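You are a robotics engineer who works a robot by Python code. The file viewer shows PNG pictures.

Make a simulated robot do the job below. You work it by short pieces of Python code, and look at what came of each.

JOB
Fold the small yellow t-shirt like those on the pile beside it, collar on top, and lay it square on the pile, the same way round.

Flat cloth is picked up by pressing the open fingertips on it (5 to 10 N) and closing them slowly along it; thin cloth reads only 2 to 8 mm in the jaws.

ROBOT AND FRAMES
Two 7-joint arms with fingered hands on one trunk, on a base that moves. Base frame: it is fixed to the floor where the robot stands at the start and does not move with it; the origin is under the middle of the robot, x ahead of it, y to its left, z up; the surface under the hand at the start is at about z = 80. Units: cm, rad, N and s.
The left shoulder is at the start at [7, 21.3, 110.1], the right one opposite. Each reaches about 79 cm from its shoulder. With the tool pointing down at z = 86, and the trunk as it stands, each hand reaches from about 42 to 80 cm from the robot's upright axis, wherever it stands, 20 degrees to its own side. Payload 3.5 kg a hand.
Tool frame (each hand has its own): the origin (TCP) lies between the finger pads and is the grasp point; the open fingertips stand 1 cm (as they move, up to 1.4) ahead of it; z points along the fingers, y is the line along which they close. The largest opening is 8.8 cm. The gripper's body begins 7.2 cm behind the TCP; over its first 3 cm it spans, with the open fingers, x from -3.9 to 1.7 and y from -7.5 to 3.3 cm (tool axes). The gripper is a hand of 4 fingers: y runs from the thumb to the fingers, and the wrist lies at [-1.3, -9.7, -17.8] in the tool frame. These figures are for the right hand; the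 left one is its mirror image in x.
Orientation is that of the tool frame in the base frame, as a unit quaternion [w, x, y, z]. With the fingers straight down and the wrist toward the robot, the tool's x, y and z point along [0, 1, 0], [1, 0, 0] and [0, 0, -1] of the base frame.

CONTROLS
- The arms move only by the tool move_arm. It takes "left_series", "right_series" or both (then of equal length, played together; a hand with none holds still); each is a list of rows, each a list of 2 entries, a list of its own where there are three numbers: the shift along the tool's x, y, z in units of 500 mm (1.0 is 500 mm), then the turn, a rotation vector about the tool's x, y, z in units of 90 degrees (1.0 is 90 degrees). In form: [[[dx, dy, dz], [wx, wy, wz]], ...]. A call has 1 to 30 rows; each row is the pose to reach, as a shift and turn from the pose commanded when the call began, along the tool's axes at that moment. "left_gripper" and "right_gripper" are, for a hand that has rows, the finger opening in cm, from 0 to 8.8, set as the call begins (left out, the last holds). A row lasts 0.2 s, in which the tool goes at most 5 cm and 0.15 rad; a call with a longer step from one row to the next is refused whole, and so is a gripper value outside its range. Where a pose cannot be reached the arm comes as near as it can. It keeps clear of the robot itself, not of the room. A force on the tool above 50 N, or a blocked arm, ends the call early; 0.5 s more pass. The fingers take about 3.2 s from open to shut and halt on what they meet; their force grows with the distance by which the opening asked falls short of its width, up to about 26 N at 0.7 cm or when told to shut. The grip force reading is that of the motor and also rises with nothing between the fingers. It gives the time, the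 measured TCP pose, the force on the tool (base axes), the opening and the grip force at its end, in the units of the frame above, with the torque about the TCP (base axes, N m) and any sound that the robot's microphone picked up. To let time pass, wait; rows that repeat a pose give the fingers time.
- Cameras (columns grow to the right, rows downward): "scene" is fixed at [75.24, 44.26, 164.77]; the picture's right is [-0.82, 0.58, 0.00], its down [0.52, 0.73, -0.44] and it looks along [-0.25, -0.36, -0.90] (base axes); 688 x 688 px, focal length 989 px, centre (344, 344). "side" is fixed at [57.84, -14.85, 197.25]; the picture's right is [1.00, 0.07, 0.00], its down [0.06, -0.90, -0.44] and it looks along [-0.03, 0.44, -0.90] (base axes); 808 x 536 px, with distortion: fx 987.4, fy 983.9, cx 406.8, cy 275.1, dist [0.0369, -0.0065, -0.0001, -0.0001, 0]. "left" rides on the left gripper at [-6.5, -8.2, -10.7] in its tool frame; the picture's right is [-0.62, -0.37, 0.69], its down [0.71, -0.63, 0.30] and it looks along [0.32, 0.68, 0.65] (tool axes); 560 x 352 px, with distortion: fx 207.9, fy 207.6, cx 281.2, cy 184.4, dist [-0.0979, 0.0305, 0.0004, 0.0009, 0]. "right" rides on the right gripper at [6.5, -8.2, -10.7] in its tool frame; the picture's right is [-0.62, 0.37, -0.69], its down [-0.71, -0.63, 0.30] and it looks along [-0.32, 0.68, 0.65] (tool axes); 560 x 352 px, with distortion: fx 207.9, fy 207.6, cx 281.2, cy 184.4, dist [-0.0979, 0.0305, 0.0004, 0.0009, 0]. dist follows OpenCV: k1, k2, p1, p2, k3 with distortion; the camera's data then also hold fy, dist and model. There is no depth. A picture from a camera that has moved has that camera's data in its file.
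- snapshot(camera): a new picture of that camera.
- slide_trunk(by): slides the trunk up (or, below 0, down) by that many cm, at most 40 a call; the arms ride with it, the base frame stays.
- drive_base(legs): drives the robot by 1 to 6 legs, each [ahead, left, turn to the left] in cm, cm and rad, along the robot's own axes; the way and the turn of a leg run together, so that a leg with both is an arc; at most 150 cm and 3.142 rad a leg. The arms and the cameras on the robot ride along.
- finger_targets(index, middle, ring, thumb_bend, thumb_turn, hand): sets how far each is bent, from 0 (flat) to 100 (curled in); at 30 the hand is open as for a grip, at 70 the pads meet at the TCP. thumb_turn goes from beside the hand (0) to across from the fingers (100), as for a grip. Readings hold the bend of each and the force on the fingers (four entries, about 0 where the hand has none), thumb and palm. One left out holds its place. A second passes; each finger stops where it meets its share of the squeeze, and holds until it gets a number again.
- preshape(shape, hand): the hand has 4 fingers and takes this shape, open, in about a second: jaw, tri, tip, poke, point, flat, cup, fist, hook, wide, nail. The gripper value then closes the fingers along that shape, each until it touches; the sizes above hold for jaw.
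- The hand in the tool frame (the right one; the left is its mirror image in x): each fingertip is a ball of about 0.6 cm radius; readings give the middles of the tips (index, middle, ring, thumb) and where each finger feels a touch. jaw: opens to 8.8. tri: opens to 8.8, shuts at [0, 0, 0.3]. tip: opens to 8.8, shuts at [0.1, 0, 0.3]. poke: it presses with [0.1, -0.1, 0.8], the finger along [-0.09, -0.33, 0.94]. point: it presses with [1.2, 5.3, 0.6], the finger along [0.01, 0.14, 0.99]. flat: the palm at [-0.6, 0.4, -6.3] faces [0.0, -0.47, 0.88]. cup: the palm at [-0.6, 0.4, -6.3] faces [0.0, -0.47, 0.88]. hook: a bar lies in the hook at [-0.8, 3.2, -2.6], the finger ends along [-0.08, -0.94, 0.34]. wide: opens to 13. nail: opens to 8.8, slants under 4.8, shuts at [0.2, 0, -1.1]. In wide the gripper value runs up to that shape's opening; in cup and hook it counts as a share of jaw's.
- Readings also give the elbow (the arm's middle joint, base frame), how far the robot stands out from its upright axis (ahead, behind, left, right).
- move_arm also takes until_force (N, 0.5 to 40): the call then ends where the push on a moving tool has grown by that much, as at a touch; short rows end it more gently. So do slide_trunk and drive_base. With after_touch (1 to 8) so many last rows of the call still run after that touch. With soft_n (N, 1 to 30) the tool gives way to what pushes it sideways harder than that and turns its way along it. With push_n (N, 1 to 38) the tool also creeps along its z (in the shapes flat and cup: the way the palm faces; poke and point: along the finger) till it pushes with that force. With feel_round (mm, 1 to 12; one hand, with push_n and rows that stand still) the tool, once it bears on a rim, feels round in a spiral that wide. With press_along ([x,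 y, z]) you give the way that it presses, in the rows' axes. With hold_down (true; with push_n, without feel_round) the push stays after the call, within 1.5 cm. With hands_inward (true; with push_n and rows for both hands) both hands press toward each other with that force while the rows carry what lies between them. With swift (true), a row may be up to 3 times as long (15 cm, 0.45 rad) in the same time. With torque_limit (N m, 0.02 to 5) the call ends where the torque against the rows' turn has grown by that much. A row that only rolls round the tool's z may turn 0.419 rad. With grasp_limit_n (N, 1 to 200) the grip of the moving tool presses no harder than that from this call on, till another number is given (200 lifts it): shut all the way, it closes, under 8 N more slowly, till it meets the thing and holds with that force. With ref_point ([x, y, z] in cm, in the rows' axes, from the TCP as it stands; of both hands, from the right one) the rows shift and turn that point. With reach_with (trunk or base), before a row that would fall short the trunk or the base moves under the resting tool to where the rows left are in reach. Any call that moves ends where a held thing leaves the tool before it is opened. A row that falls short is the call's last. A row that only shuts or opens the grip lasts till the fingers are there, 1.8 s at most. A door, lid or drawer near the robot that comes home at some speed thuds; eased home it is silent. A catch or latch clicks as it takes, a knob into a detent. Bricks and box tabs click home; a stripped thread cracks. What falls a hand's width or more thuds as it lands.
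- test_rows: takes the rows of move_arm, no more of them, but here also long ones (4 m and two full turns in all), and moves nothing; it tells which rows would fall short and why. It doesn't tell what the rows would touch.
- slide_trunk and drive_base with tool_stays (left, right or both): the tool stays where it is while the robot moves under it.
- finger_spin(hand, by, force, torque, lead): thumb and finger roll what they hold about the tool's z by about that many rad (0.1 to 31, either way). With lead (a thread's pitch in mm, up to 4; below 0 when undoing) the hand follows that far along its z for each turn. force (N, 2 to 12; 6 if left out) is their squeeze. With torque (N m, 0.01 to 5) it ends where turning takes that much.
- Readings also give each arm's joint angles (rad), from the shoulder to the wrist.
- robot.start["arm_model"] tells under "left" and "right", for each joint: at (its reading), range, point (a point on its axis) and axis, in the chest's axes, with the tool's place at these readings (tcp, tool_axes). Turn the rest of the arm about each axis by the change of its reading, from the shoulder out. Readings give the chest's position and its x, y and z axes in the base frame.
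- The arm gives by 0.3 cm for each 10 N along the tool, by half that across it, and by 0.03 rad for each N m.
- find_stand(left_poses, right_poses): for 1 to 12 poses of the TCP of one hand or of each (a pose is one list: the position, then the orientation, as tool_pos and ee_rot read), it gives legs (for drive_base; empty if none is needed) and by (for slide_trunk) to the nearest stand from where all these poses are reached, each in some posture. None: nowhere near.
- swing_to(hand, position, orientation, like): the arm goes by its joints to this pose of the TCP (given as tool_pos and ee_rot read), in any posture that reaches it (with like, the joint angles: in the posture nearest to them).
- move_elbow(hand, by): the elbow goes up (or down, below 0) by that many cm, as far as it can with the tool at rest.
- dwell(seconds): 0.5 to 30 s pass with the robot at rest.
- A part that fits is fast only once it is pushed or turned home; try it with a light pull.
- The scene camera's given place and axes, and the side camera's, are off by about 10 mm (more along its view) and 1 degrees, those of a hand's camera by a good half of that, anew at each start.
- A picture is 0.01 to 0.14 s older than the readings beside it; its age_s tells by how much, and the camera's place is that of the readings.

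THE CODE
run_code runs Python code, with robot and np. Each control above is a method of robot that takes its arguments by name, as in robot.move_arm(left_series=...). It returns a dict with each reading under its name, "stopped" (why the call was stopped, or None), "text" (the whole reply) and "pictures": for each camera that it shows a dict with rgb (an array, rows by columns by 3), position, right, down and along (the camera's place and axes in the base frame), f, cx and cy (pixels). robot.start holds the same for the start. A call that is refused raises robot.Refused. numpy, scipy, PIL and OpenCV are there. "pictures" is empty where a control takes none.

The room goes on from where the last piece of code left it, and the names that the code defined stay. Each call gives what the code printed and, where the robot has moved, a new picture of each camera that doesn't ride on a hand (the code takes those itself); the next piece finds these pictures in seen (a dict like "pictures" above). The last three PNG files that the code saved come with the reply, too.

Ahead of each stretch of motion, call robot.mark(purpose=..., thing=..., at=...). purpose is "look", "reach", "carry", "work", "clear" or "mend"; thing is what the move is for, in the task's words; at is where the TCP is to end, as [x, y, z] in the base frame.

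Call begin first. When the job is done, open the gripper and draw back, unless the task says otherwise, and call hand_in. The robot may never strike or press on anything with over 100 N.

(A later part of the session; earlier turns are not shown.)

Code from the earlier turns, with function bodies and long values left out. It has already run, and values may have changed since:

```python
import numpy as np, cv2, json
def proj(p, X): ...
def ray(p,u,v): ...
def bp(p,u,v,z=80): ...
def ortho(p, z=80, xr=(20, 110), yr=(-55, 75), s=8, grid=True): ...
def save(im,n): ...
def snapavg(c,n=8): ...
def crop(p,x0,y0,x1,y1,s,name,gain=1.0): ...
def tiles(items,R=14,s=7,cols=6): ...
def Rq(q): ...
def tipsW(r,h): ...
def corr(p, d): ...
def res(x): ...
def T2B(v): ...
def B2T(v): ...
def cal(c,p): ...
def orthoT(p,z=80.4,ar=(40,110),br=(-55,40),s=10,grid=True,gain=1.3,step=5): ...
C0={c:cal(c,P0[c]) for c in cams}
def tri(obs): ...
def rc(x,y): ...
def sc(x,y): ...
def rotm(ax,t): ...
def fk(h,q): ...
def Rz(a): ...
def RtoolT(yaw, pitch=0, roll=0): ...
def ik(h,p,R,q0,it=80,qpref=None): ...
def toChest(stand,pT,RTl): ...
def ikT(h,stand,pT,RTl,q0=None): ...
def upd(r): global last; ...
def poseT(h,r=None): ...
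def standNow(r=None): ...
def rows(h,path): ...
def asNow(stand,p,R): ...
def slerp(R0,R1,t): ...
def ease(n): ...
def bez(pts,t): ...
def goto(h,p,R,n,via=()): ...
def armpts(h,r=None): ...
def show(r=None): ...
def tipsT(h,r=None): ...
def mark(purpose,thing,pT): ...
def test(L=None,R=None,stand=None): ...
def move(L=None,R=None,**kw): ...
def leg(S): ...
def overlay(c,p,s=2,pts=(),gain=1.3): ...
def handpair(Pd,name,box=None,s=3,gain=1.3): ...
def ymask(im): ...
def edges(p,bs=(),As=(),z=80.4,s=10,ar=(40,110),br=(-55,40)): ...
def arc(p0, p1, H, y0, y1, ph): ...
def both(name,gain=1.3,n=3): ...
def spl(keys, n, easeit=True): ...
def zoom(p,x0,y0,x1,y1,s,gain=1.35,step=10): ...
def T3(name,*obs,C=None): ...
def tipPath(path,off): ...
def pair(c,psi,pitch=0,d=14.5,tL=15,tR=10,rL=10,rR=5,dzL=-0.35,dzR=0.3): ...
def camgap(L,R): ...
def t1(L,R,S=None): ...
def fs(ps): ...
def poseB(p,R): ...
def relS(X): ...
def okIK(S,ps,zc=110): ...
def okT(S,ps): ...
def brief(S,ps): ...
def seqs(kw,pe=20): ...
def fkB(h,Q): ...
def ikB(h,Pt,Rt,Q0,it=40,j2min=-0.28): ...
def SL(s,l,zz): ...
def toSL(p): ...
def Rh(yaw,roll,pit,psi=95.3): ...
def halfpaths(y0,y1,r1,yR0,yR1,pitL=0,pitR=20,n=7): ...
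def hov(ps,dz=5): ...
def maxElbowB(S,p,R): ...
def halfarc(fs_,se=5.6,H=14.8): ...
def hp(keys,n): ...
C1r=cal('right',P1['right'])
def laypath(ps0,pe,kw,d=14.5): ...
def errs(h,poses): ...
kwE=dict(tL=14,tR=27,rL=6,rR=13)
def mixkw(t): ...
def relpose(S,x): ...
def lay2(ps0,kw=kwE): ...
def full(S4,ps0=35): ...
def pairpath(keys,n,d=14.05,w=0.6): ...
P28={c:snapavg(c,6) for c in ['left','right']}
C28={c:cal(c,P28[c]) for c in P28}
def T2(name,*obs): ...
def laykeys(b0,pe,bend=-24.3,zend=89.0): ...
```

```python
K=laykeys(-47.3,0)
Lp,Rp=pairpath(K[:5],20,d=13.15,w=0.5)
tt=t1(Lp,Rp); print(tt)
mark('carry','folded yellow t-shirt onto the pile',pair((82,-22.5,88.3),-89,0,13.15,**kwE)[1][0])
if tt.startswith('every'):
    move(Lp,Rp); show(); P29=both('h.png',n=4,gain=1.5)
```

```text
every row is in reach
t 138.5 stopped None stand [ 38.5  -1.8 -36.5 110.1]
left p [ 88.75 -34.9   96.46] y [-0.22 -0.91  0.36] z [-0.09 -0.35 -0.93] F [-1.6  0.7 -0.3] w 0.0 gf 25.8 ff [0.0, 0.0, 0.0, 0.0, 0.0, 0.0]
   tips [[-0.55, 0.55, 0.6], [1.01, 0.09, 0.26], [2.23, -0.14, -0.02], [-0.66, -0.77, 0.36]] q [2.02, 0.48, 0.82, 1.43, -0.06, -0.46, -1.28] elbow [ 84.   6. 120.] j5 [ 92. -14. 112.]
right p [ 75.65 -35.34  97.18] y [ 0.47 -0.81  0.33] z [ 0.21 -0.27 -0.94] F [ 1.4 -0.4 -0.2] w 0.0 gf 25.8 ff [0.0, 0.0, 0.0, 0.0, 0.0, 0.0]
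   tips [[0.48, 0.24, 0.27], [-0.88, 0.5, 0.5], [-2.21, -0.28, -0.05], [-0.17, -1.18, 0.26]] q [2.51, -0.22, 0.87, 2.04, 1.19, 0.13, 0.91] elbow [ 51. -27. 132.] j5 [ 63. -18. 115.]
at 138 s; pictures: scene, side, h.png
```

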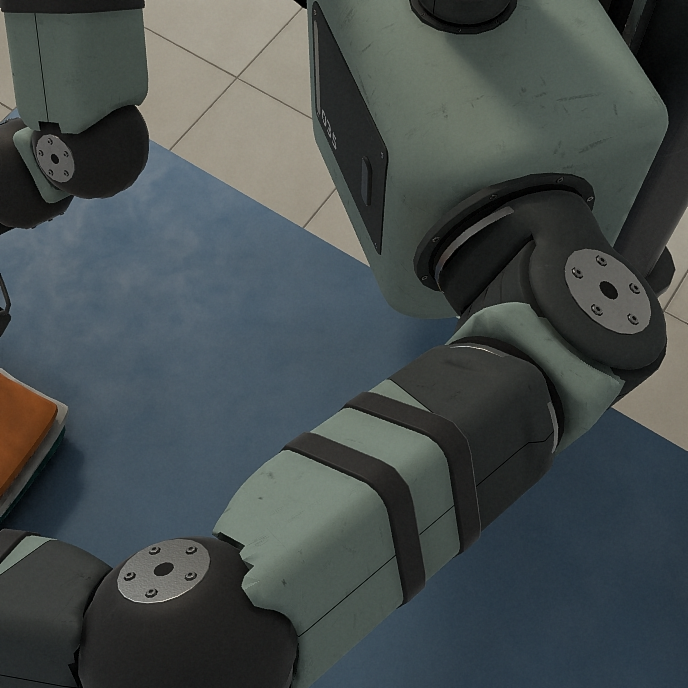

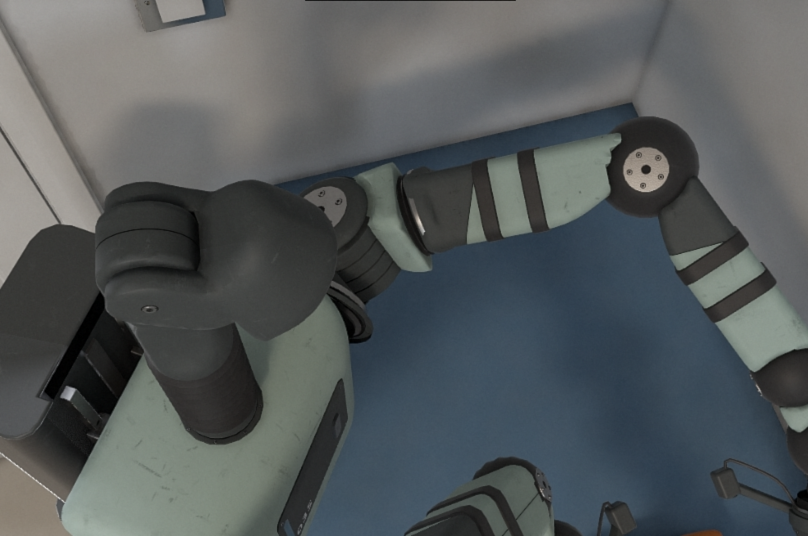

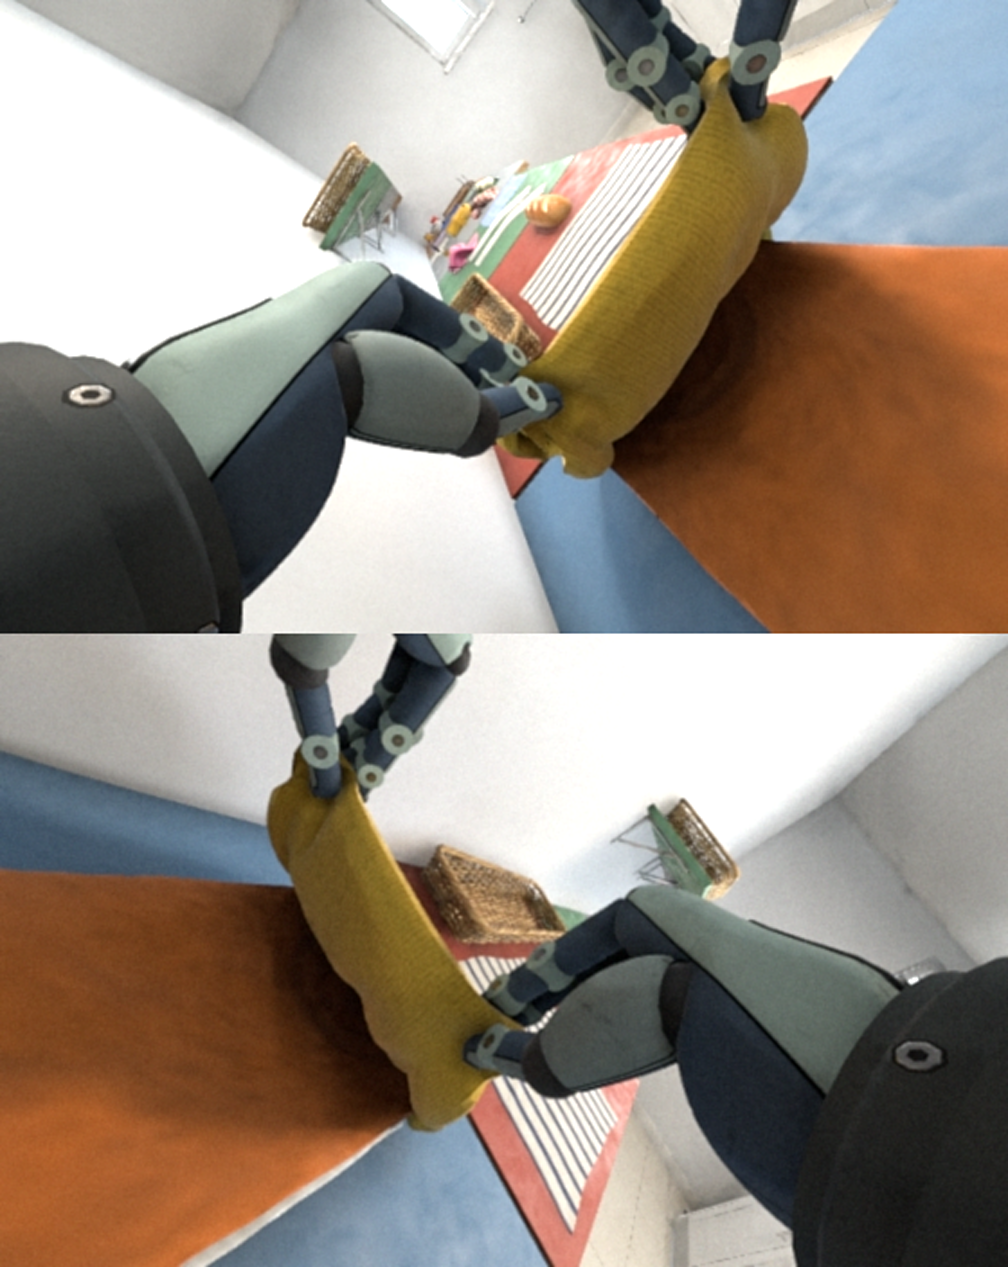

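```python
C29={c:cal(c,P29[c]) for c in P29}
kwv=dict(ar=(66,98),br=(-46,-18),s=20,step=2,gain=1.5)
save(np.hstack([orthoT(C29['left'],z=85.2,**kwv),orthoT(C29['right'],z=85.8,**kwv)]),'o1.png')
```

```text
at 138 s; pictures: o1.png
```

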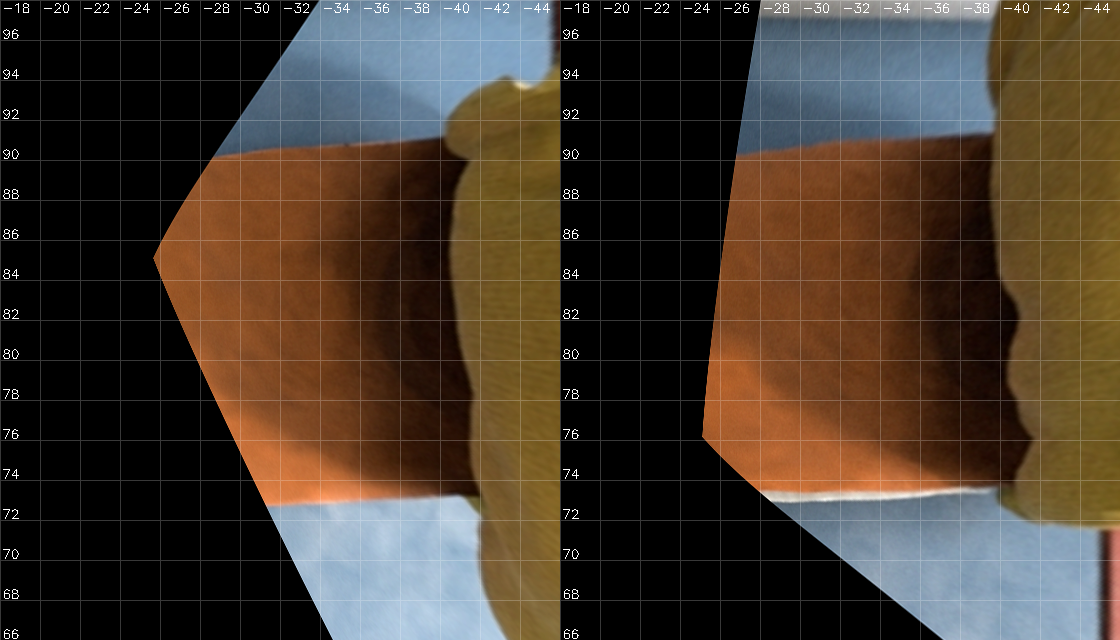

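```python
Lp,Rp=pairpath([(82.25,-35.1,96.8,-88.4,22,1),(82.0,-29.3,93.2,-88.2,9,1),(81.7,-24.6,89.0,-88,0,1)],12,d=13.0,w=0.7)
tt=t1(Lp,Rp); print(tt)
if tt.startswith('every'):
    move(Lp,Rp); show(); P30=both('h.png',n=5,gain=1.4); C30={c:cal(c,P30[c]) for c in P30}
    kwv=dict(ar=(66,98),br=(-50,-16),s=17,step=2,gain=1.4)
    save(np.hstack([orthoT(C30['left'],z=86.6,**kwv),orthoT(C30['right'],z=87.2,**kwv)]),'o1.png')
```

```text
every row is in reach
t 141.3 stopped None stand [ 38.5  -1.8 -36.5 110.1]
left p [ 88.18 -24.4   88.74] y [-0.21 -0.98 -0.  ] z [-0.11  0.02 -0.99] F [-1.8 -0.4  1.4] w 0.0 gf 26.0 ff [0.1, 0.0, 0.1, 0.0, 0.1, 0.0]
   tips [[-0.64, 0.53, 0.42], [1.01, 0.09, 0.26], [2.23, -0.14, -0.02], [-0.66, -0.77, 0.36]] q [2.14, 0.5, 0.6, 1.6, 0.14, -0.53, -1.29] elbow [ 83.   7. 122.] j5 [ 91. -10. 111.]
right p [ 75.15 -24.79  89.26] y [ 0.49 -0.87  0.  ] z [ 0.19  0.1  -0.98] F [ 1.5 -0.7  0.5] w 0.0 gf 26.0 ff [0.0, 0.0, 0.0, 0.0, 0.0, 0.0]
   tips [[0.48, 0.24, 0.27], [-0.82, 0.35, 0.49], [-2.22, -0.4, -0.15], [-0.26, -1.31, 0.35]] q [2.35, -0.24, 0.99, 2.04, 1.06, 0.12, 1.12] elbow [ 54. -28. 129.] j5 [ 63. -15. 112.]
at 144 s; pictures: scene, side, h.png, o1.png
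```

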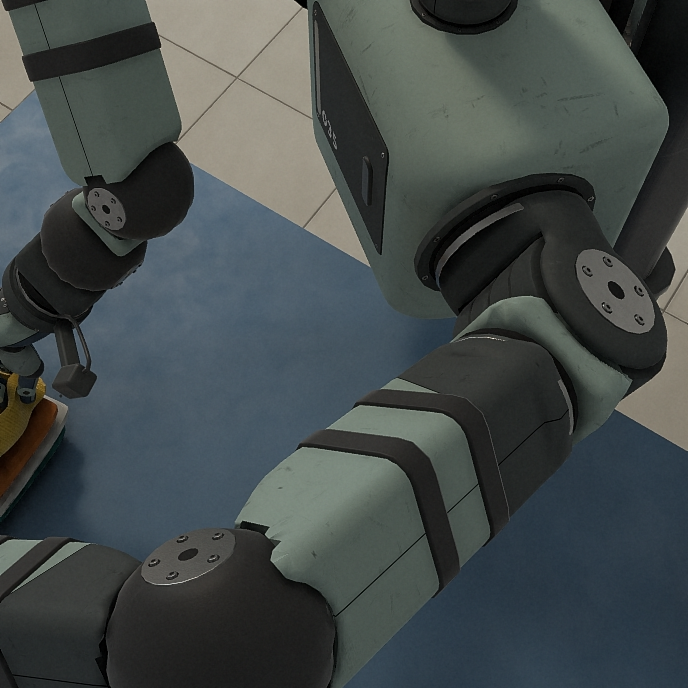

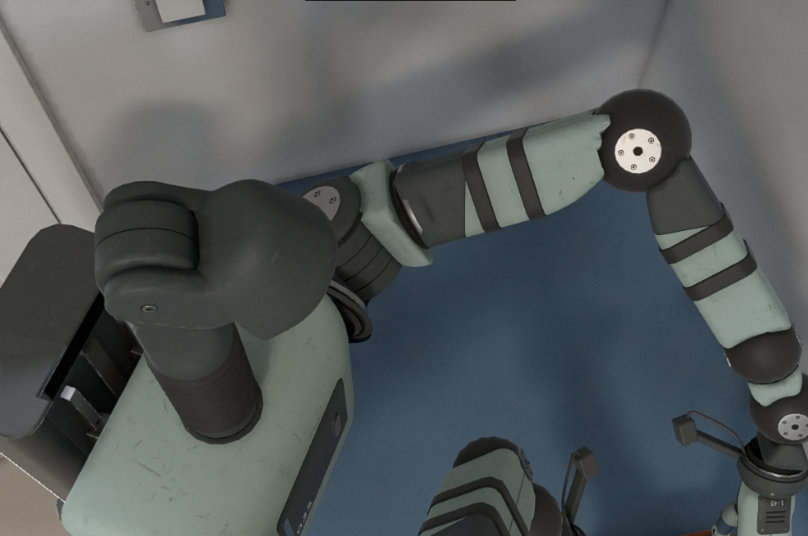

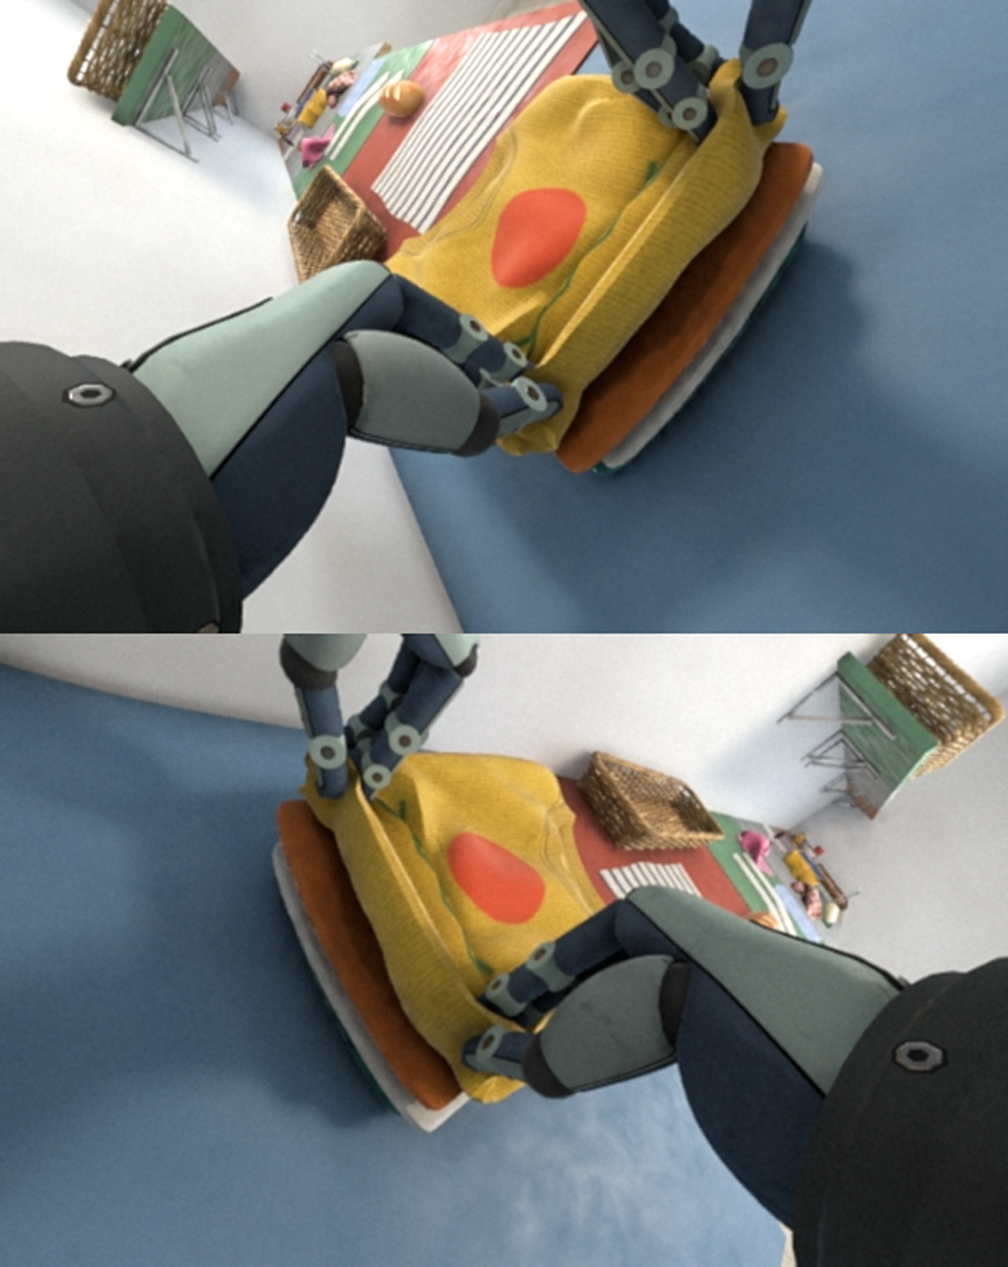

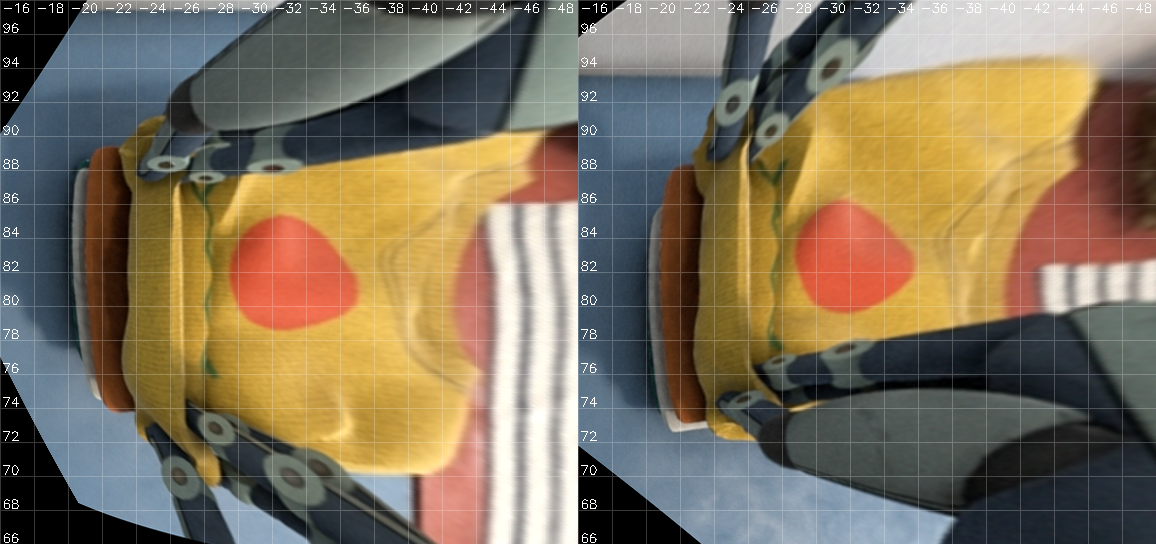

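```python
P30={c:snapavg(c,10) for c in ['left','right','scene']}; C30={c:cal(c,P30[c]) for c in P30}
save(zoom(P30['left'],200,20,470,280,4,gain=1.35),'z1.png')
save(zoom(P30['right'],130,40,370,290,4,gain=1.35),'z2.png')
save(zoom(P30['scene'],0,330,130,540,5,gain=1.6),'z3.png')
```

```text
at 151 s; pictures: z1.png, z2.png, z3.png
```

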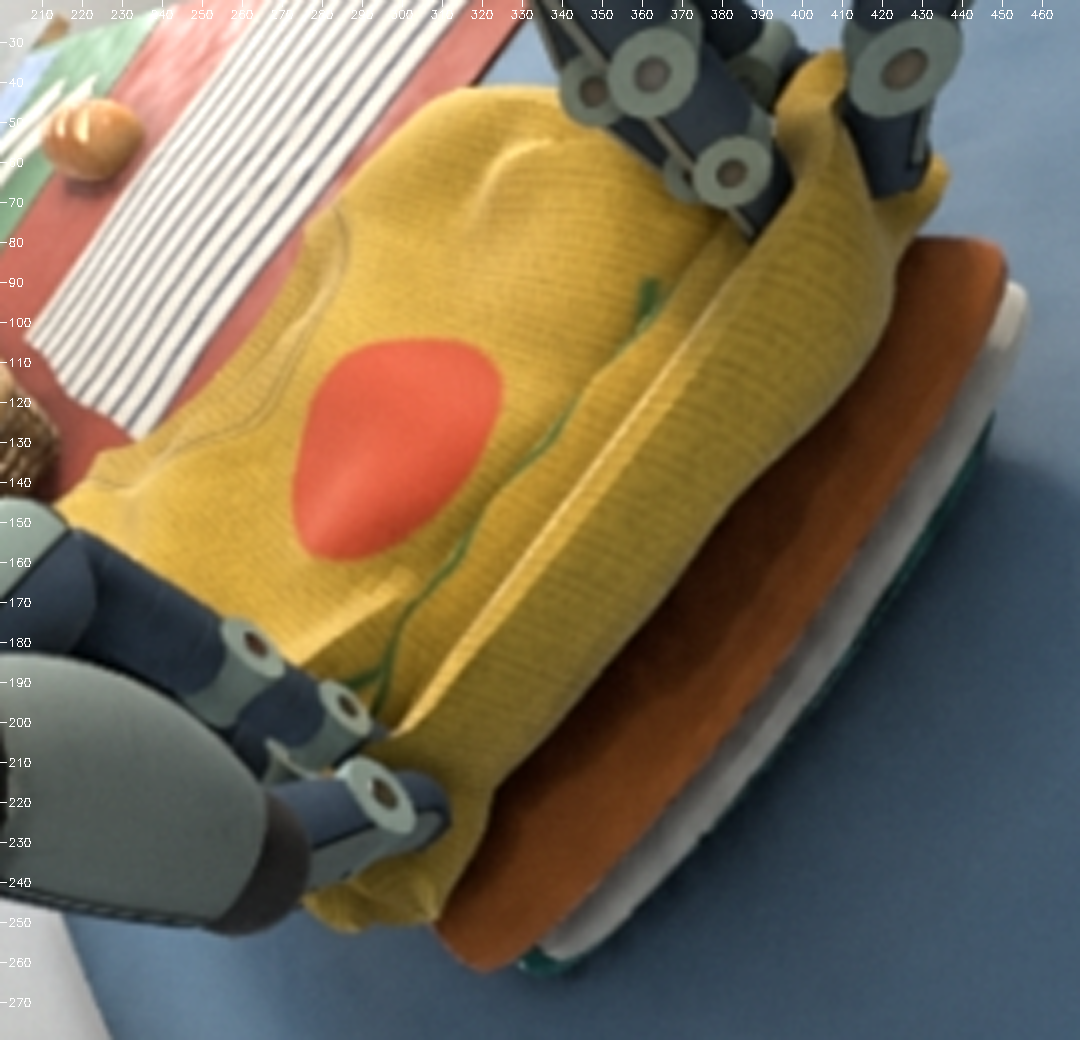

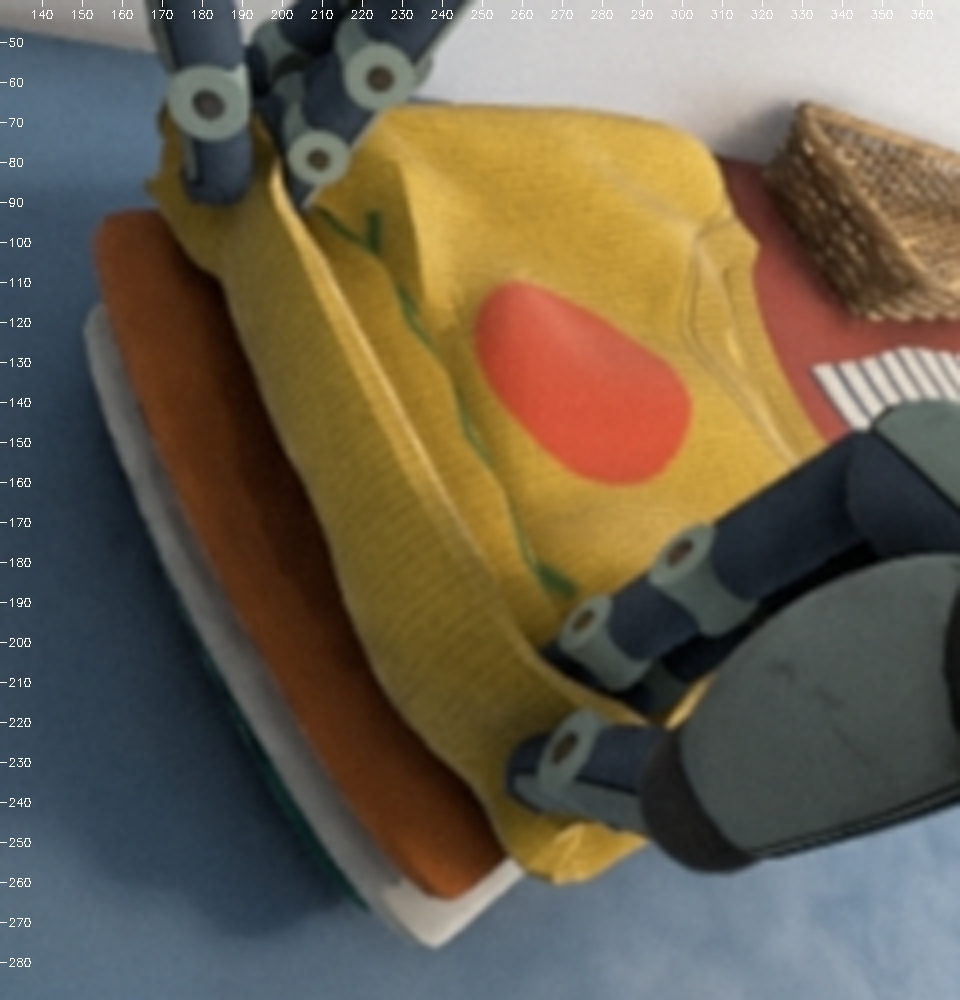

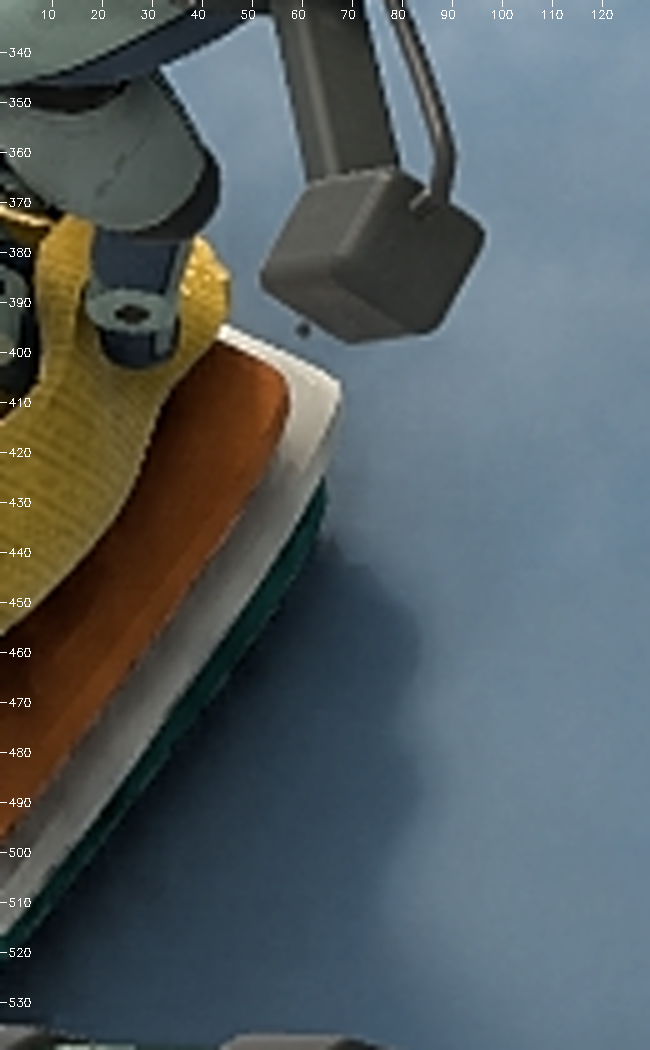

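```python
show()
from PIL import Image
for c in ('left','right'):
    Image.fromarray(np.clip(P30[c]['rgb'],0,255).astype(np.uint8)).resize((1120,704),Image.LANCZOS).save(c+'.png')
```

```text
t 141.3 stopped None stand [ 38.5  -1.8 -36.5 110.1]
left p [ 88.18 -24.4   88.74] y [-0.21 -0.98 -0.  ] z [-0.11  0.02 -0.99] F [-1.8 -0.4  1.4] w 0.0 gf 26.0 ff [0.1, 0.0, 0.1, 0.0, 0.1, 0.0]
   tips [[-0.64, 0.53, 0.42], [1.01, 0.09, 0.26], [2.23, -0.14, -0.02], [-0.66, -0.77, 0.36]] q [2.14, 0.5, 0.6, 1.6, 0.14, -0.53, -1.29] elbow [ 83.   7. 122.] j5 [ 91. -10. 111.]
right p [ 75.15 -24.79  89.26] y [ 0.49 -0.87  0.  ] z [ 0.19  0.1  -0.98] F [ 1.5 -0.7  0.5] w 0.0 gf 26.0 ff [0.0, 0.0, 0.0, 0.0, 0.0, 0.0]
   tips [[0.48, 0.24, 0.27], [-0.82, 0.35, 0.49], [-2.22, -0.4, -0.15], [-0.26, -1.31, 0.35]] q [2.35, -0.24, 0.99, 2.04, 1.06, 0.12, 1.12] elbow [ 54. -28. 129.] j5 [ 63. -15. 112.]
at 151 s; pictures: left.png, right.png
```

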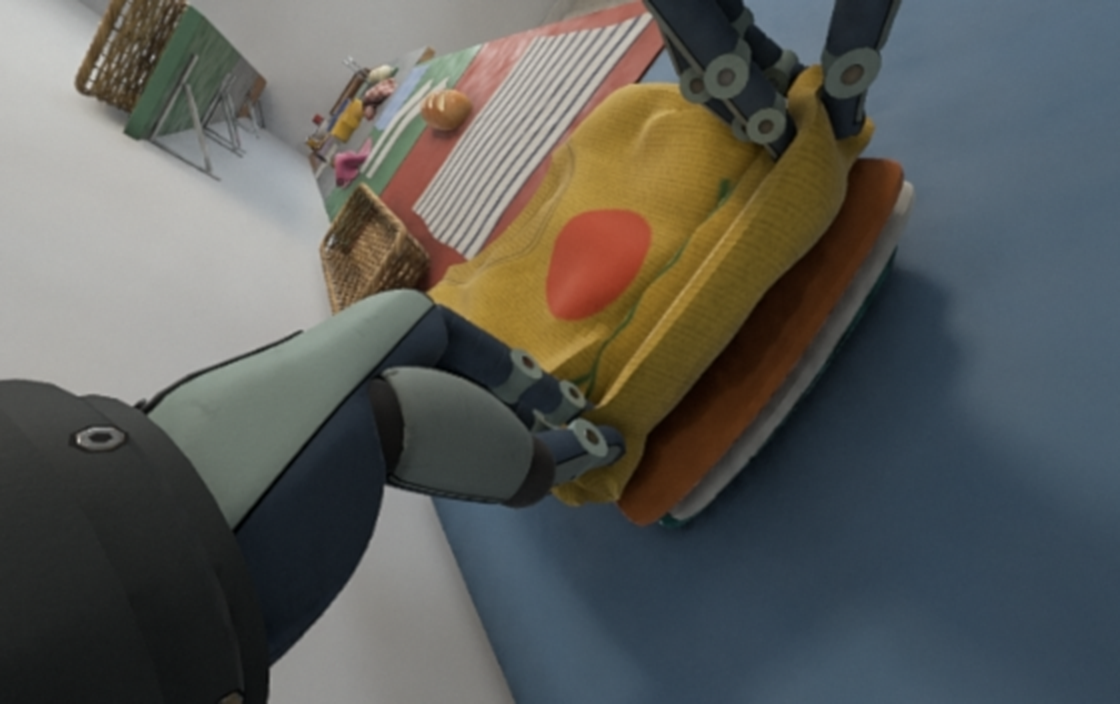

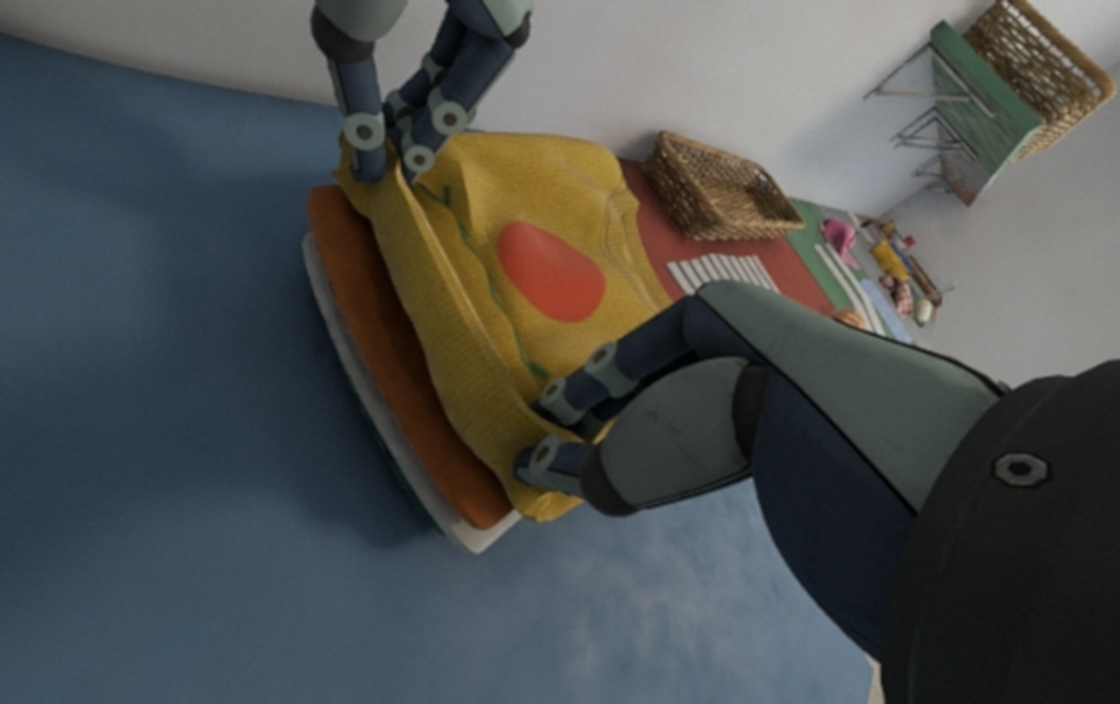

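```python
save(zoom(P30['left'],195,25,465,275,4,gain=1.5),'zl.png')
save(zoom(P30['right'],140,50,370,285,4,gain=1.5),'zr.png')
o=np.hstack([orthoT(C30['left'],z=88,ar=(66,98),br=(-50,-15),s=16,step=2),orthoT(C30['right'],z=88,ar=(66,98),br=(-50,-15),s=16,step=2)])
save(o,'o.png')
```

```text
at 151 s; pictures: zl.png, zr.png, o.png
```

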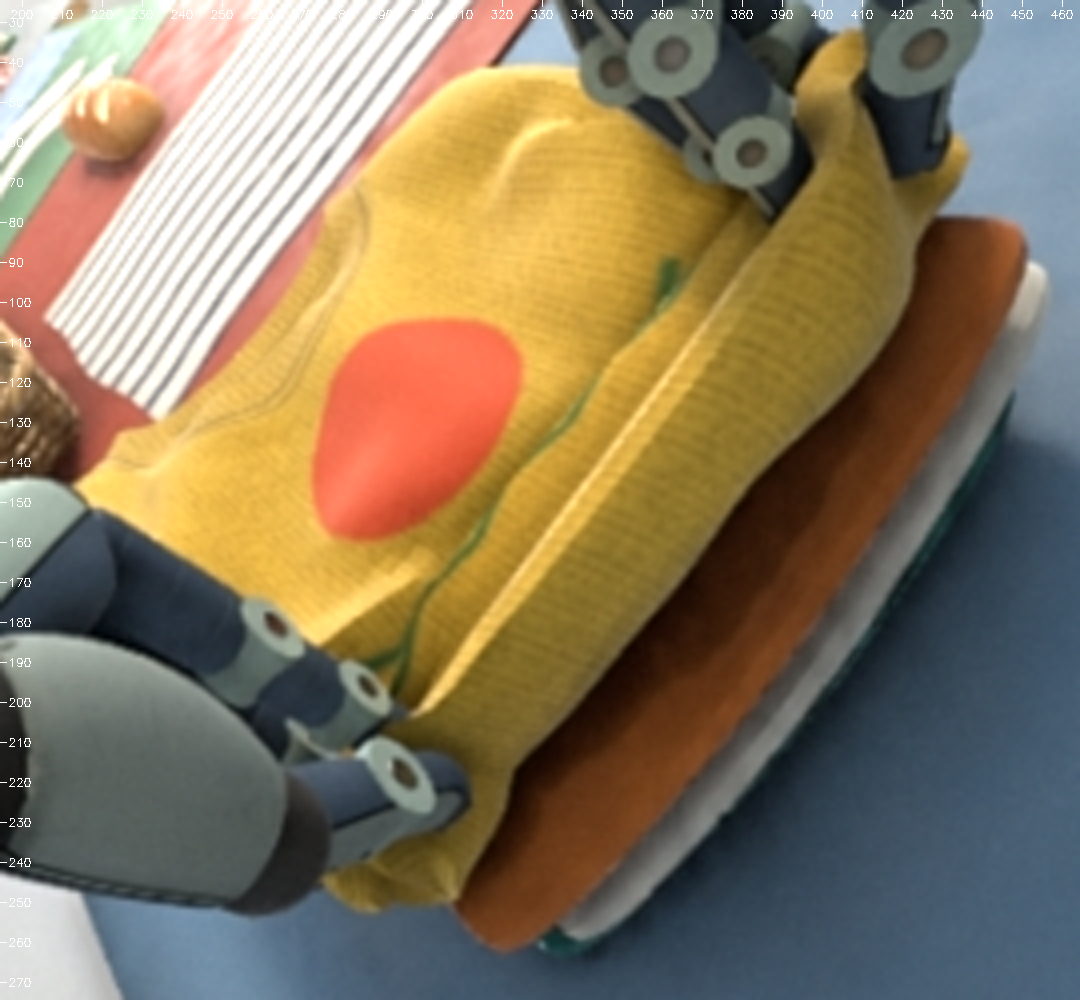

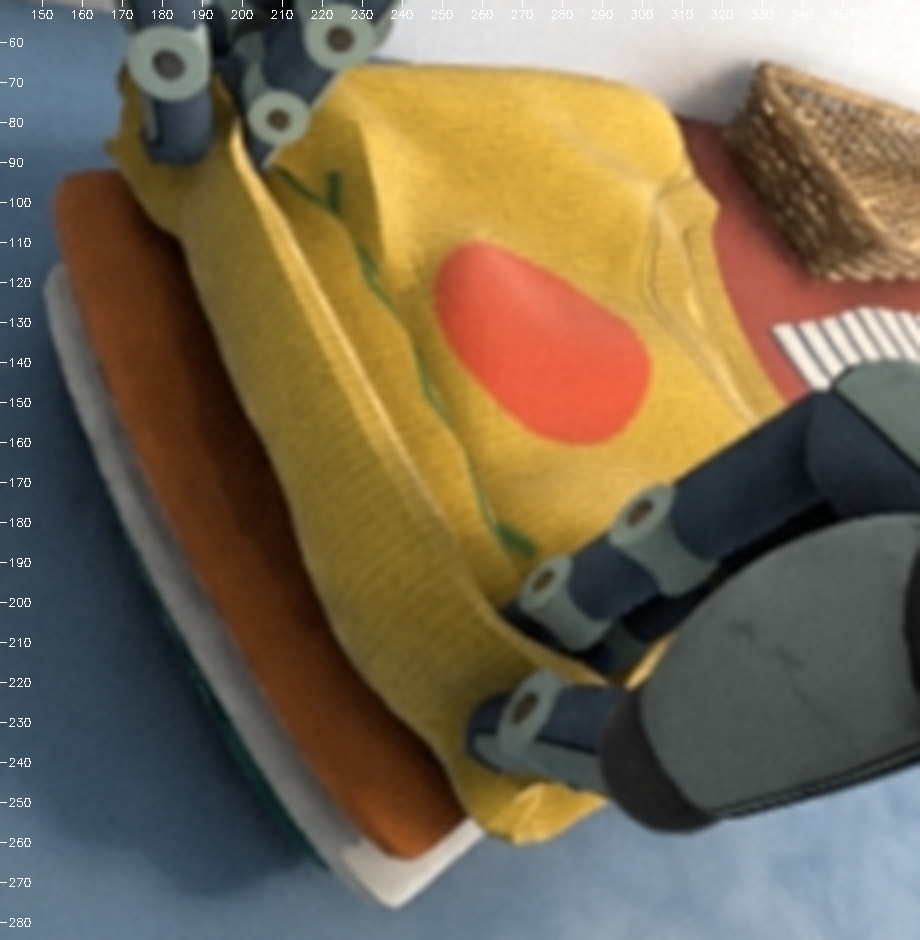

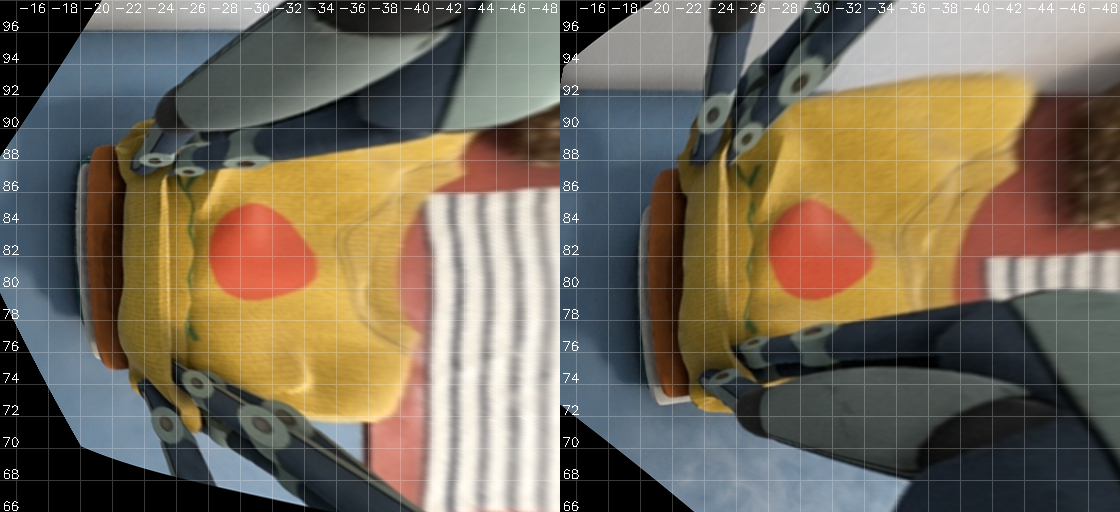

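```python
L_,R_=C30['left'],C30['right']
print(B2T(L_['position']).round(1),B2T(R_['position']).round(1))
T2('far collar tip',(L_,(224,133)),(R_,(319,101)))
T2('far collar seam end',(L_,(222,140)),(R_,(312,94)))
T2('green near end',(L_,(362,89)),(R_,(273,187)))
T2('green far fork',(L_,(297,186)),(R_,(223,103)))
T2('green far tip',(L_,(286,191)),(R_,(222.5,93)))
for nm,uv in [('near tip',(276,77)),('near seam',(284,71)),('near shoulder',(300,52)),('near sh2',(314,42)),('near side',(338,42)),('neck back',(258,110))]:
    print(nm,[B2T(bp(L_,*uv,z=z)).round(1)[:2].tolist() for z in (86.5,87.5,88.5)])
for nm,uv in [('far shoulder',(305,75)),('far sh2',(290,69)),('far side',(250,65.5)),('neck back',(322,130))]:
    print(nm,[B2T(bp(R_,*uv,z=z)).round(1)[:2].tolist() for z in (86.5,87.5,88.5)])
o=orthoT(cal('right',C0['right']) if False else C0['right'],z=85.8,ar=(66,98),br=(-50,-15),s=16,step=2)
save(o,'o.png')
```

```text
[ 85.  -15.3 100.2] [ 74.2 -15.8 100.7]
far collar tip [ 87.11 -42.9   88.35] [[0.7, 0.4], [0.6, -0.5]]
far collar seam end [ 87.9  -41.37  88.73] [[0.4, 0.2], [0.3, -0.3]]
green near end [ 77.16 -26.68  88.64] [[0.1, 0.1], [0.1, -0.1]]
green far fork [ 86.08 -26.44  88.25] [[-1.1, -0.7], [-1.0, 0.6]]
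green far tip [ 86.9  -26.63  88.65] [[-0.8, -0.5], [-0.7, 0.5]]
near tip [[76.3, -44.2], [76.9, -42.1], [77.5, -39.9]]
near seam [[75.1, -43.3], [75.8, -41.2], [76.5, -39.2]]
near shoulder [[71.8, -42.8], [72.7, -40.8], [73.7, -38.8]]
near sh2 [[70.1, -41.3], [71.2, -39.4], [72.3, -37.5]]
near side [[70.2, -36.6], [71.3, -35.1], [72.4, -33.5]]
neck back [[81.7, -42.6], [82.0, -40.6], [82.2, -38.6]]
far shoulder [[95.0, -47.9], [93.5, -45.6], [92.0, -43.4]]
far sh2 [[95.7, -44.4], [94.2, -42.4], [92.7, -40.4]]
far side [[94.7, -35.4], [93.2, -34.1], [91.8, -32.7]]
neck back [[83.3, -42.2], [82.6, -40.3], [82.0, -38.5]]
at 151 s; pictures: o.png
```

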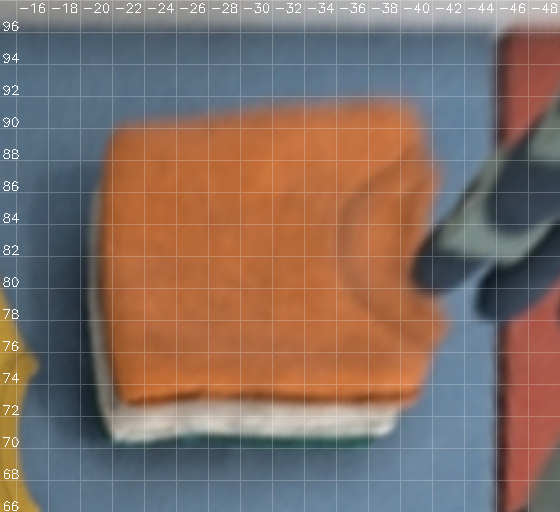

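```python
Lp,Rp=pairpath([(81.7,-24.6,89.0,-88,0,1),(81.65,-23.8,88.85,-87.3,0,1),(81.6,-23.0,88.5,-86.6,0,1)],4,d=13.0,w=0.7)
r=t1(Lp,Rp); print(r)
if r.startswith('every'):
    mark('carry','yellow t-shirt',Lp[-1][0])
    move(Lp,Rp); show()
    P31=both('h.png'); C31={c:cal(c,P31[c]) for c in P31}
    o=np.hstack([orthoT(C31['left'],z=88,ar=(66,98),br=(-50,-15),s=16,step=2),orthoT(C31['right'],z=88,ar=(66,98),br=(-50,-15),s=16,step=2)])
    save(o,'o.png')
```

```text
every row is in reach
t 151.8 stopped None stand [ 38.5  -1.8 -36.5 110.1]
left p [ 88.08 -22.62  88.18] y [-0.19 -0.98  0.01] z [-0.1   0.01 -0.99] F [-2.  -0.6  2.8] w 0.0 gf 25.9 ff [0.0, 0.0, 0.0, 0.1, 0.1, 0.0]
   tips [[-0.64, 0.53, 0.42], [1.0, 0.06, 0.31], [2.23, -0.14, -0.02], [-0.66, -0.77, 0.36]] q [2.16, 0.55, 0.57, 1.66, 0.13, -0.48, -1.31] elbow [ 84.   9. 123.] j5 [ 91.  -9. 111.]
right p [ 75.07 -23.37  88.9 ] y [ 0.51 -0.86 -0.  ] z [ 0.2   0.12 -0.97] F [ 1.9 -1.   1.4] w 0.0 gf 26.4 ff [0.0, 0.1, 0.1, 0.0, 0.1, 0.0]
   tips [[0.48, 0.24, 0.27], [-0.82, 0.35, 0.49], [-2.22, -0.4, -0.15], [-0.26, -1.31, 0.35]] q [2.34, -0.26, 1.01, 2.05, 1.06, 0.13, 1.14] elbow [ 54. -27. 128.] j5 [ 63. -15. 112.]
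at 153 s; pictures: scene, side, h.png, o.png
```

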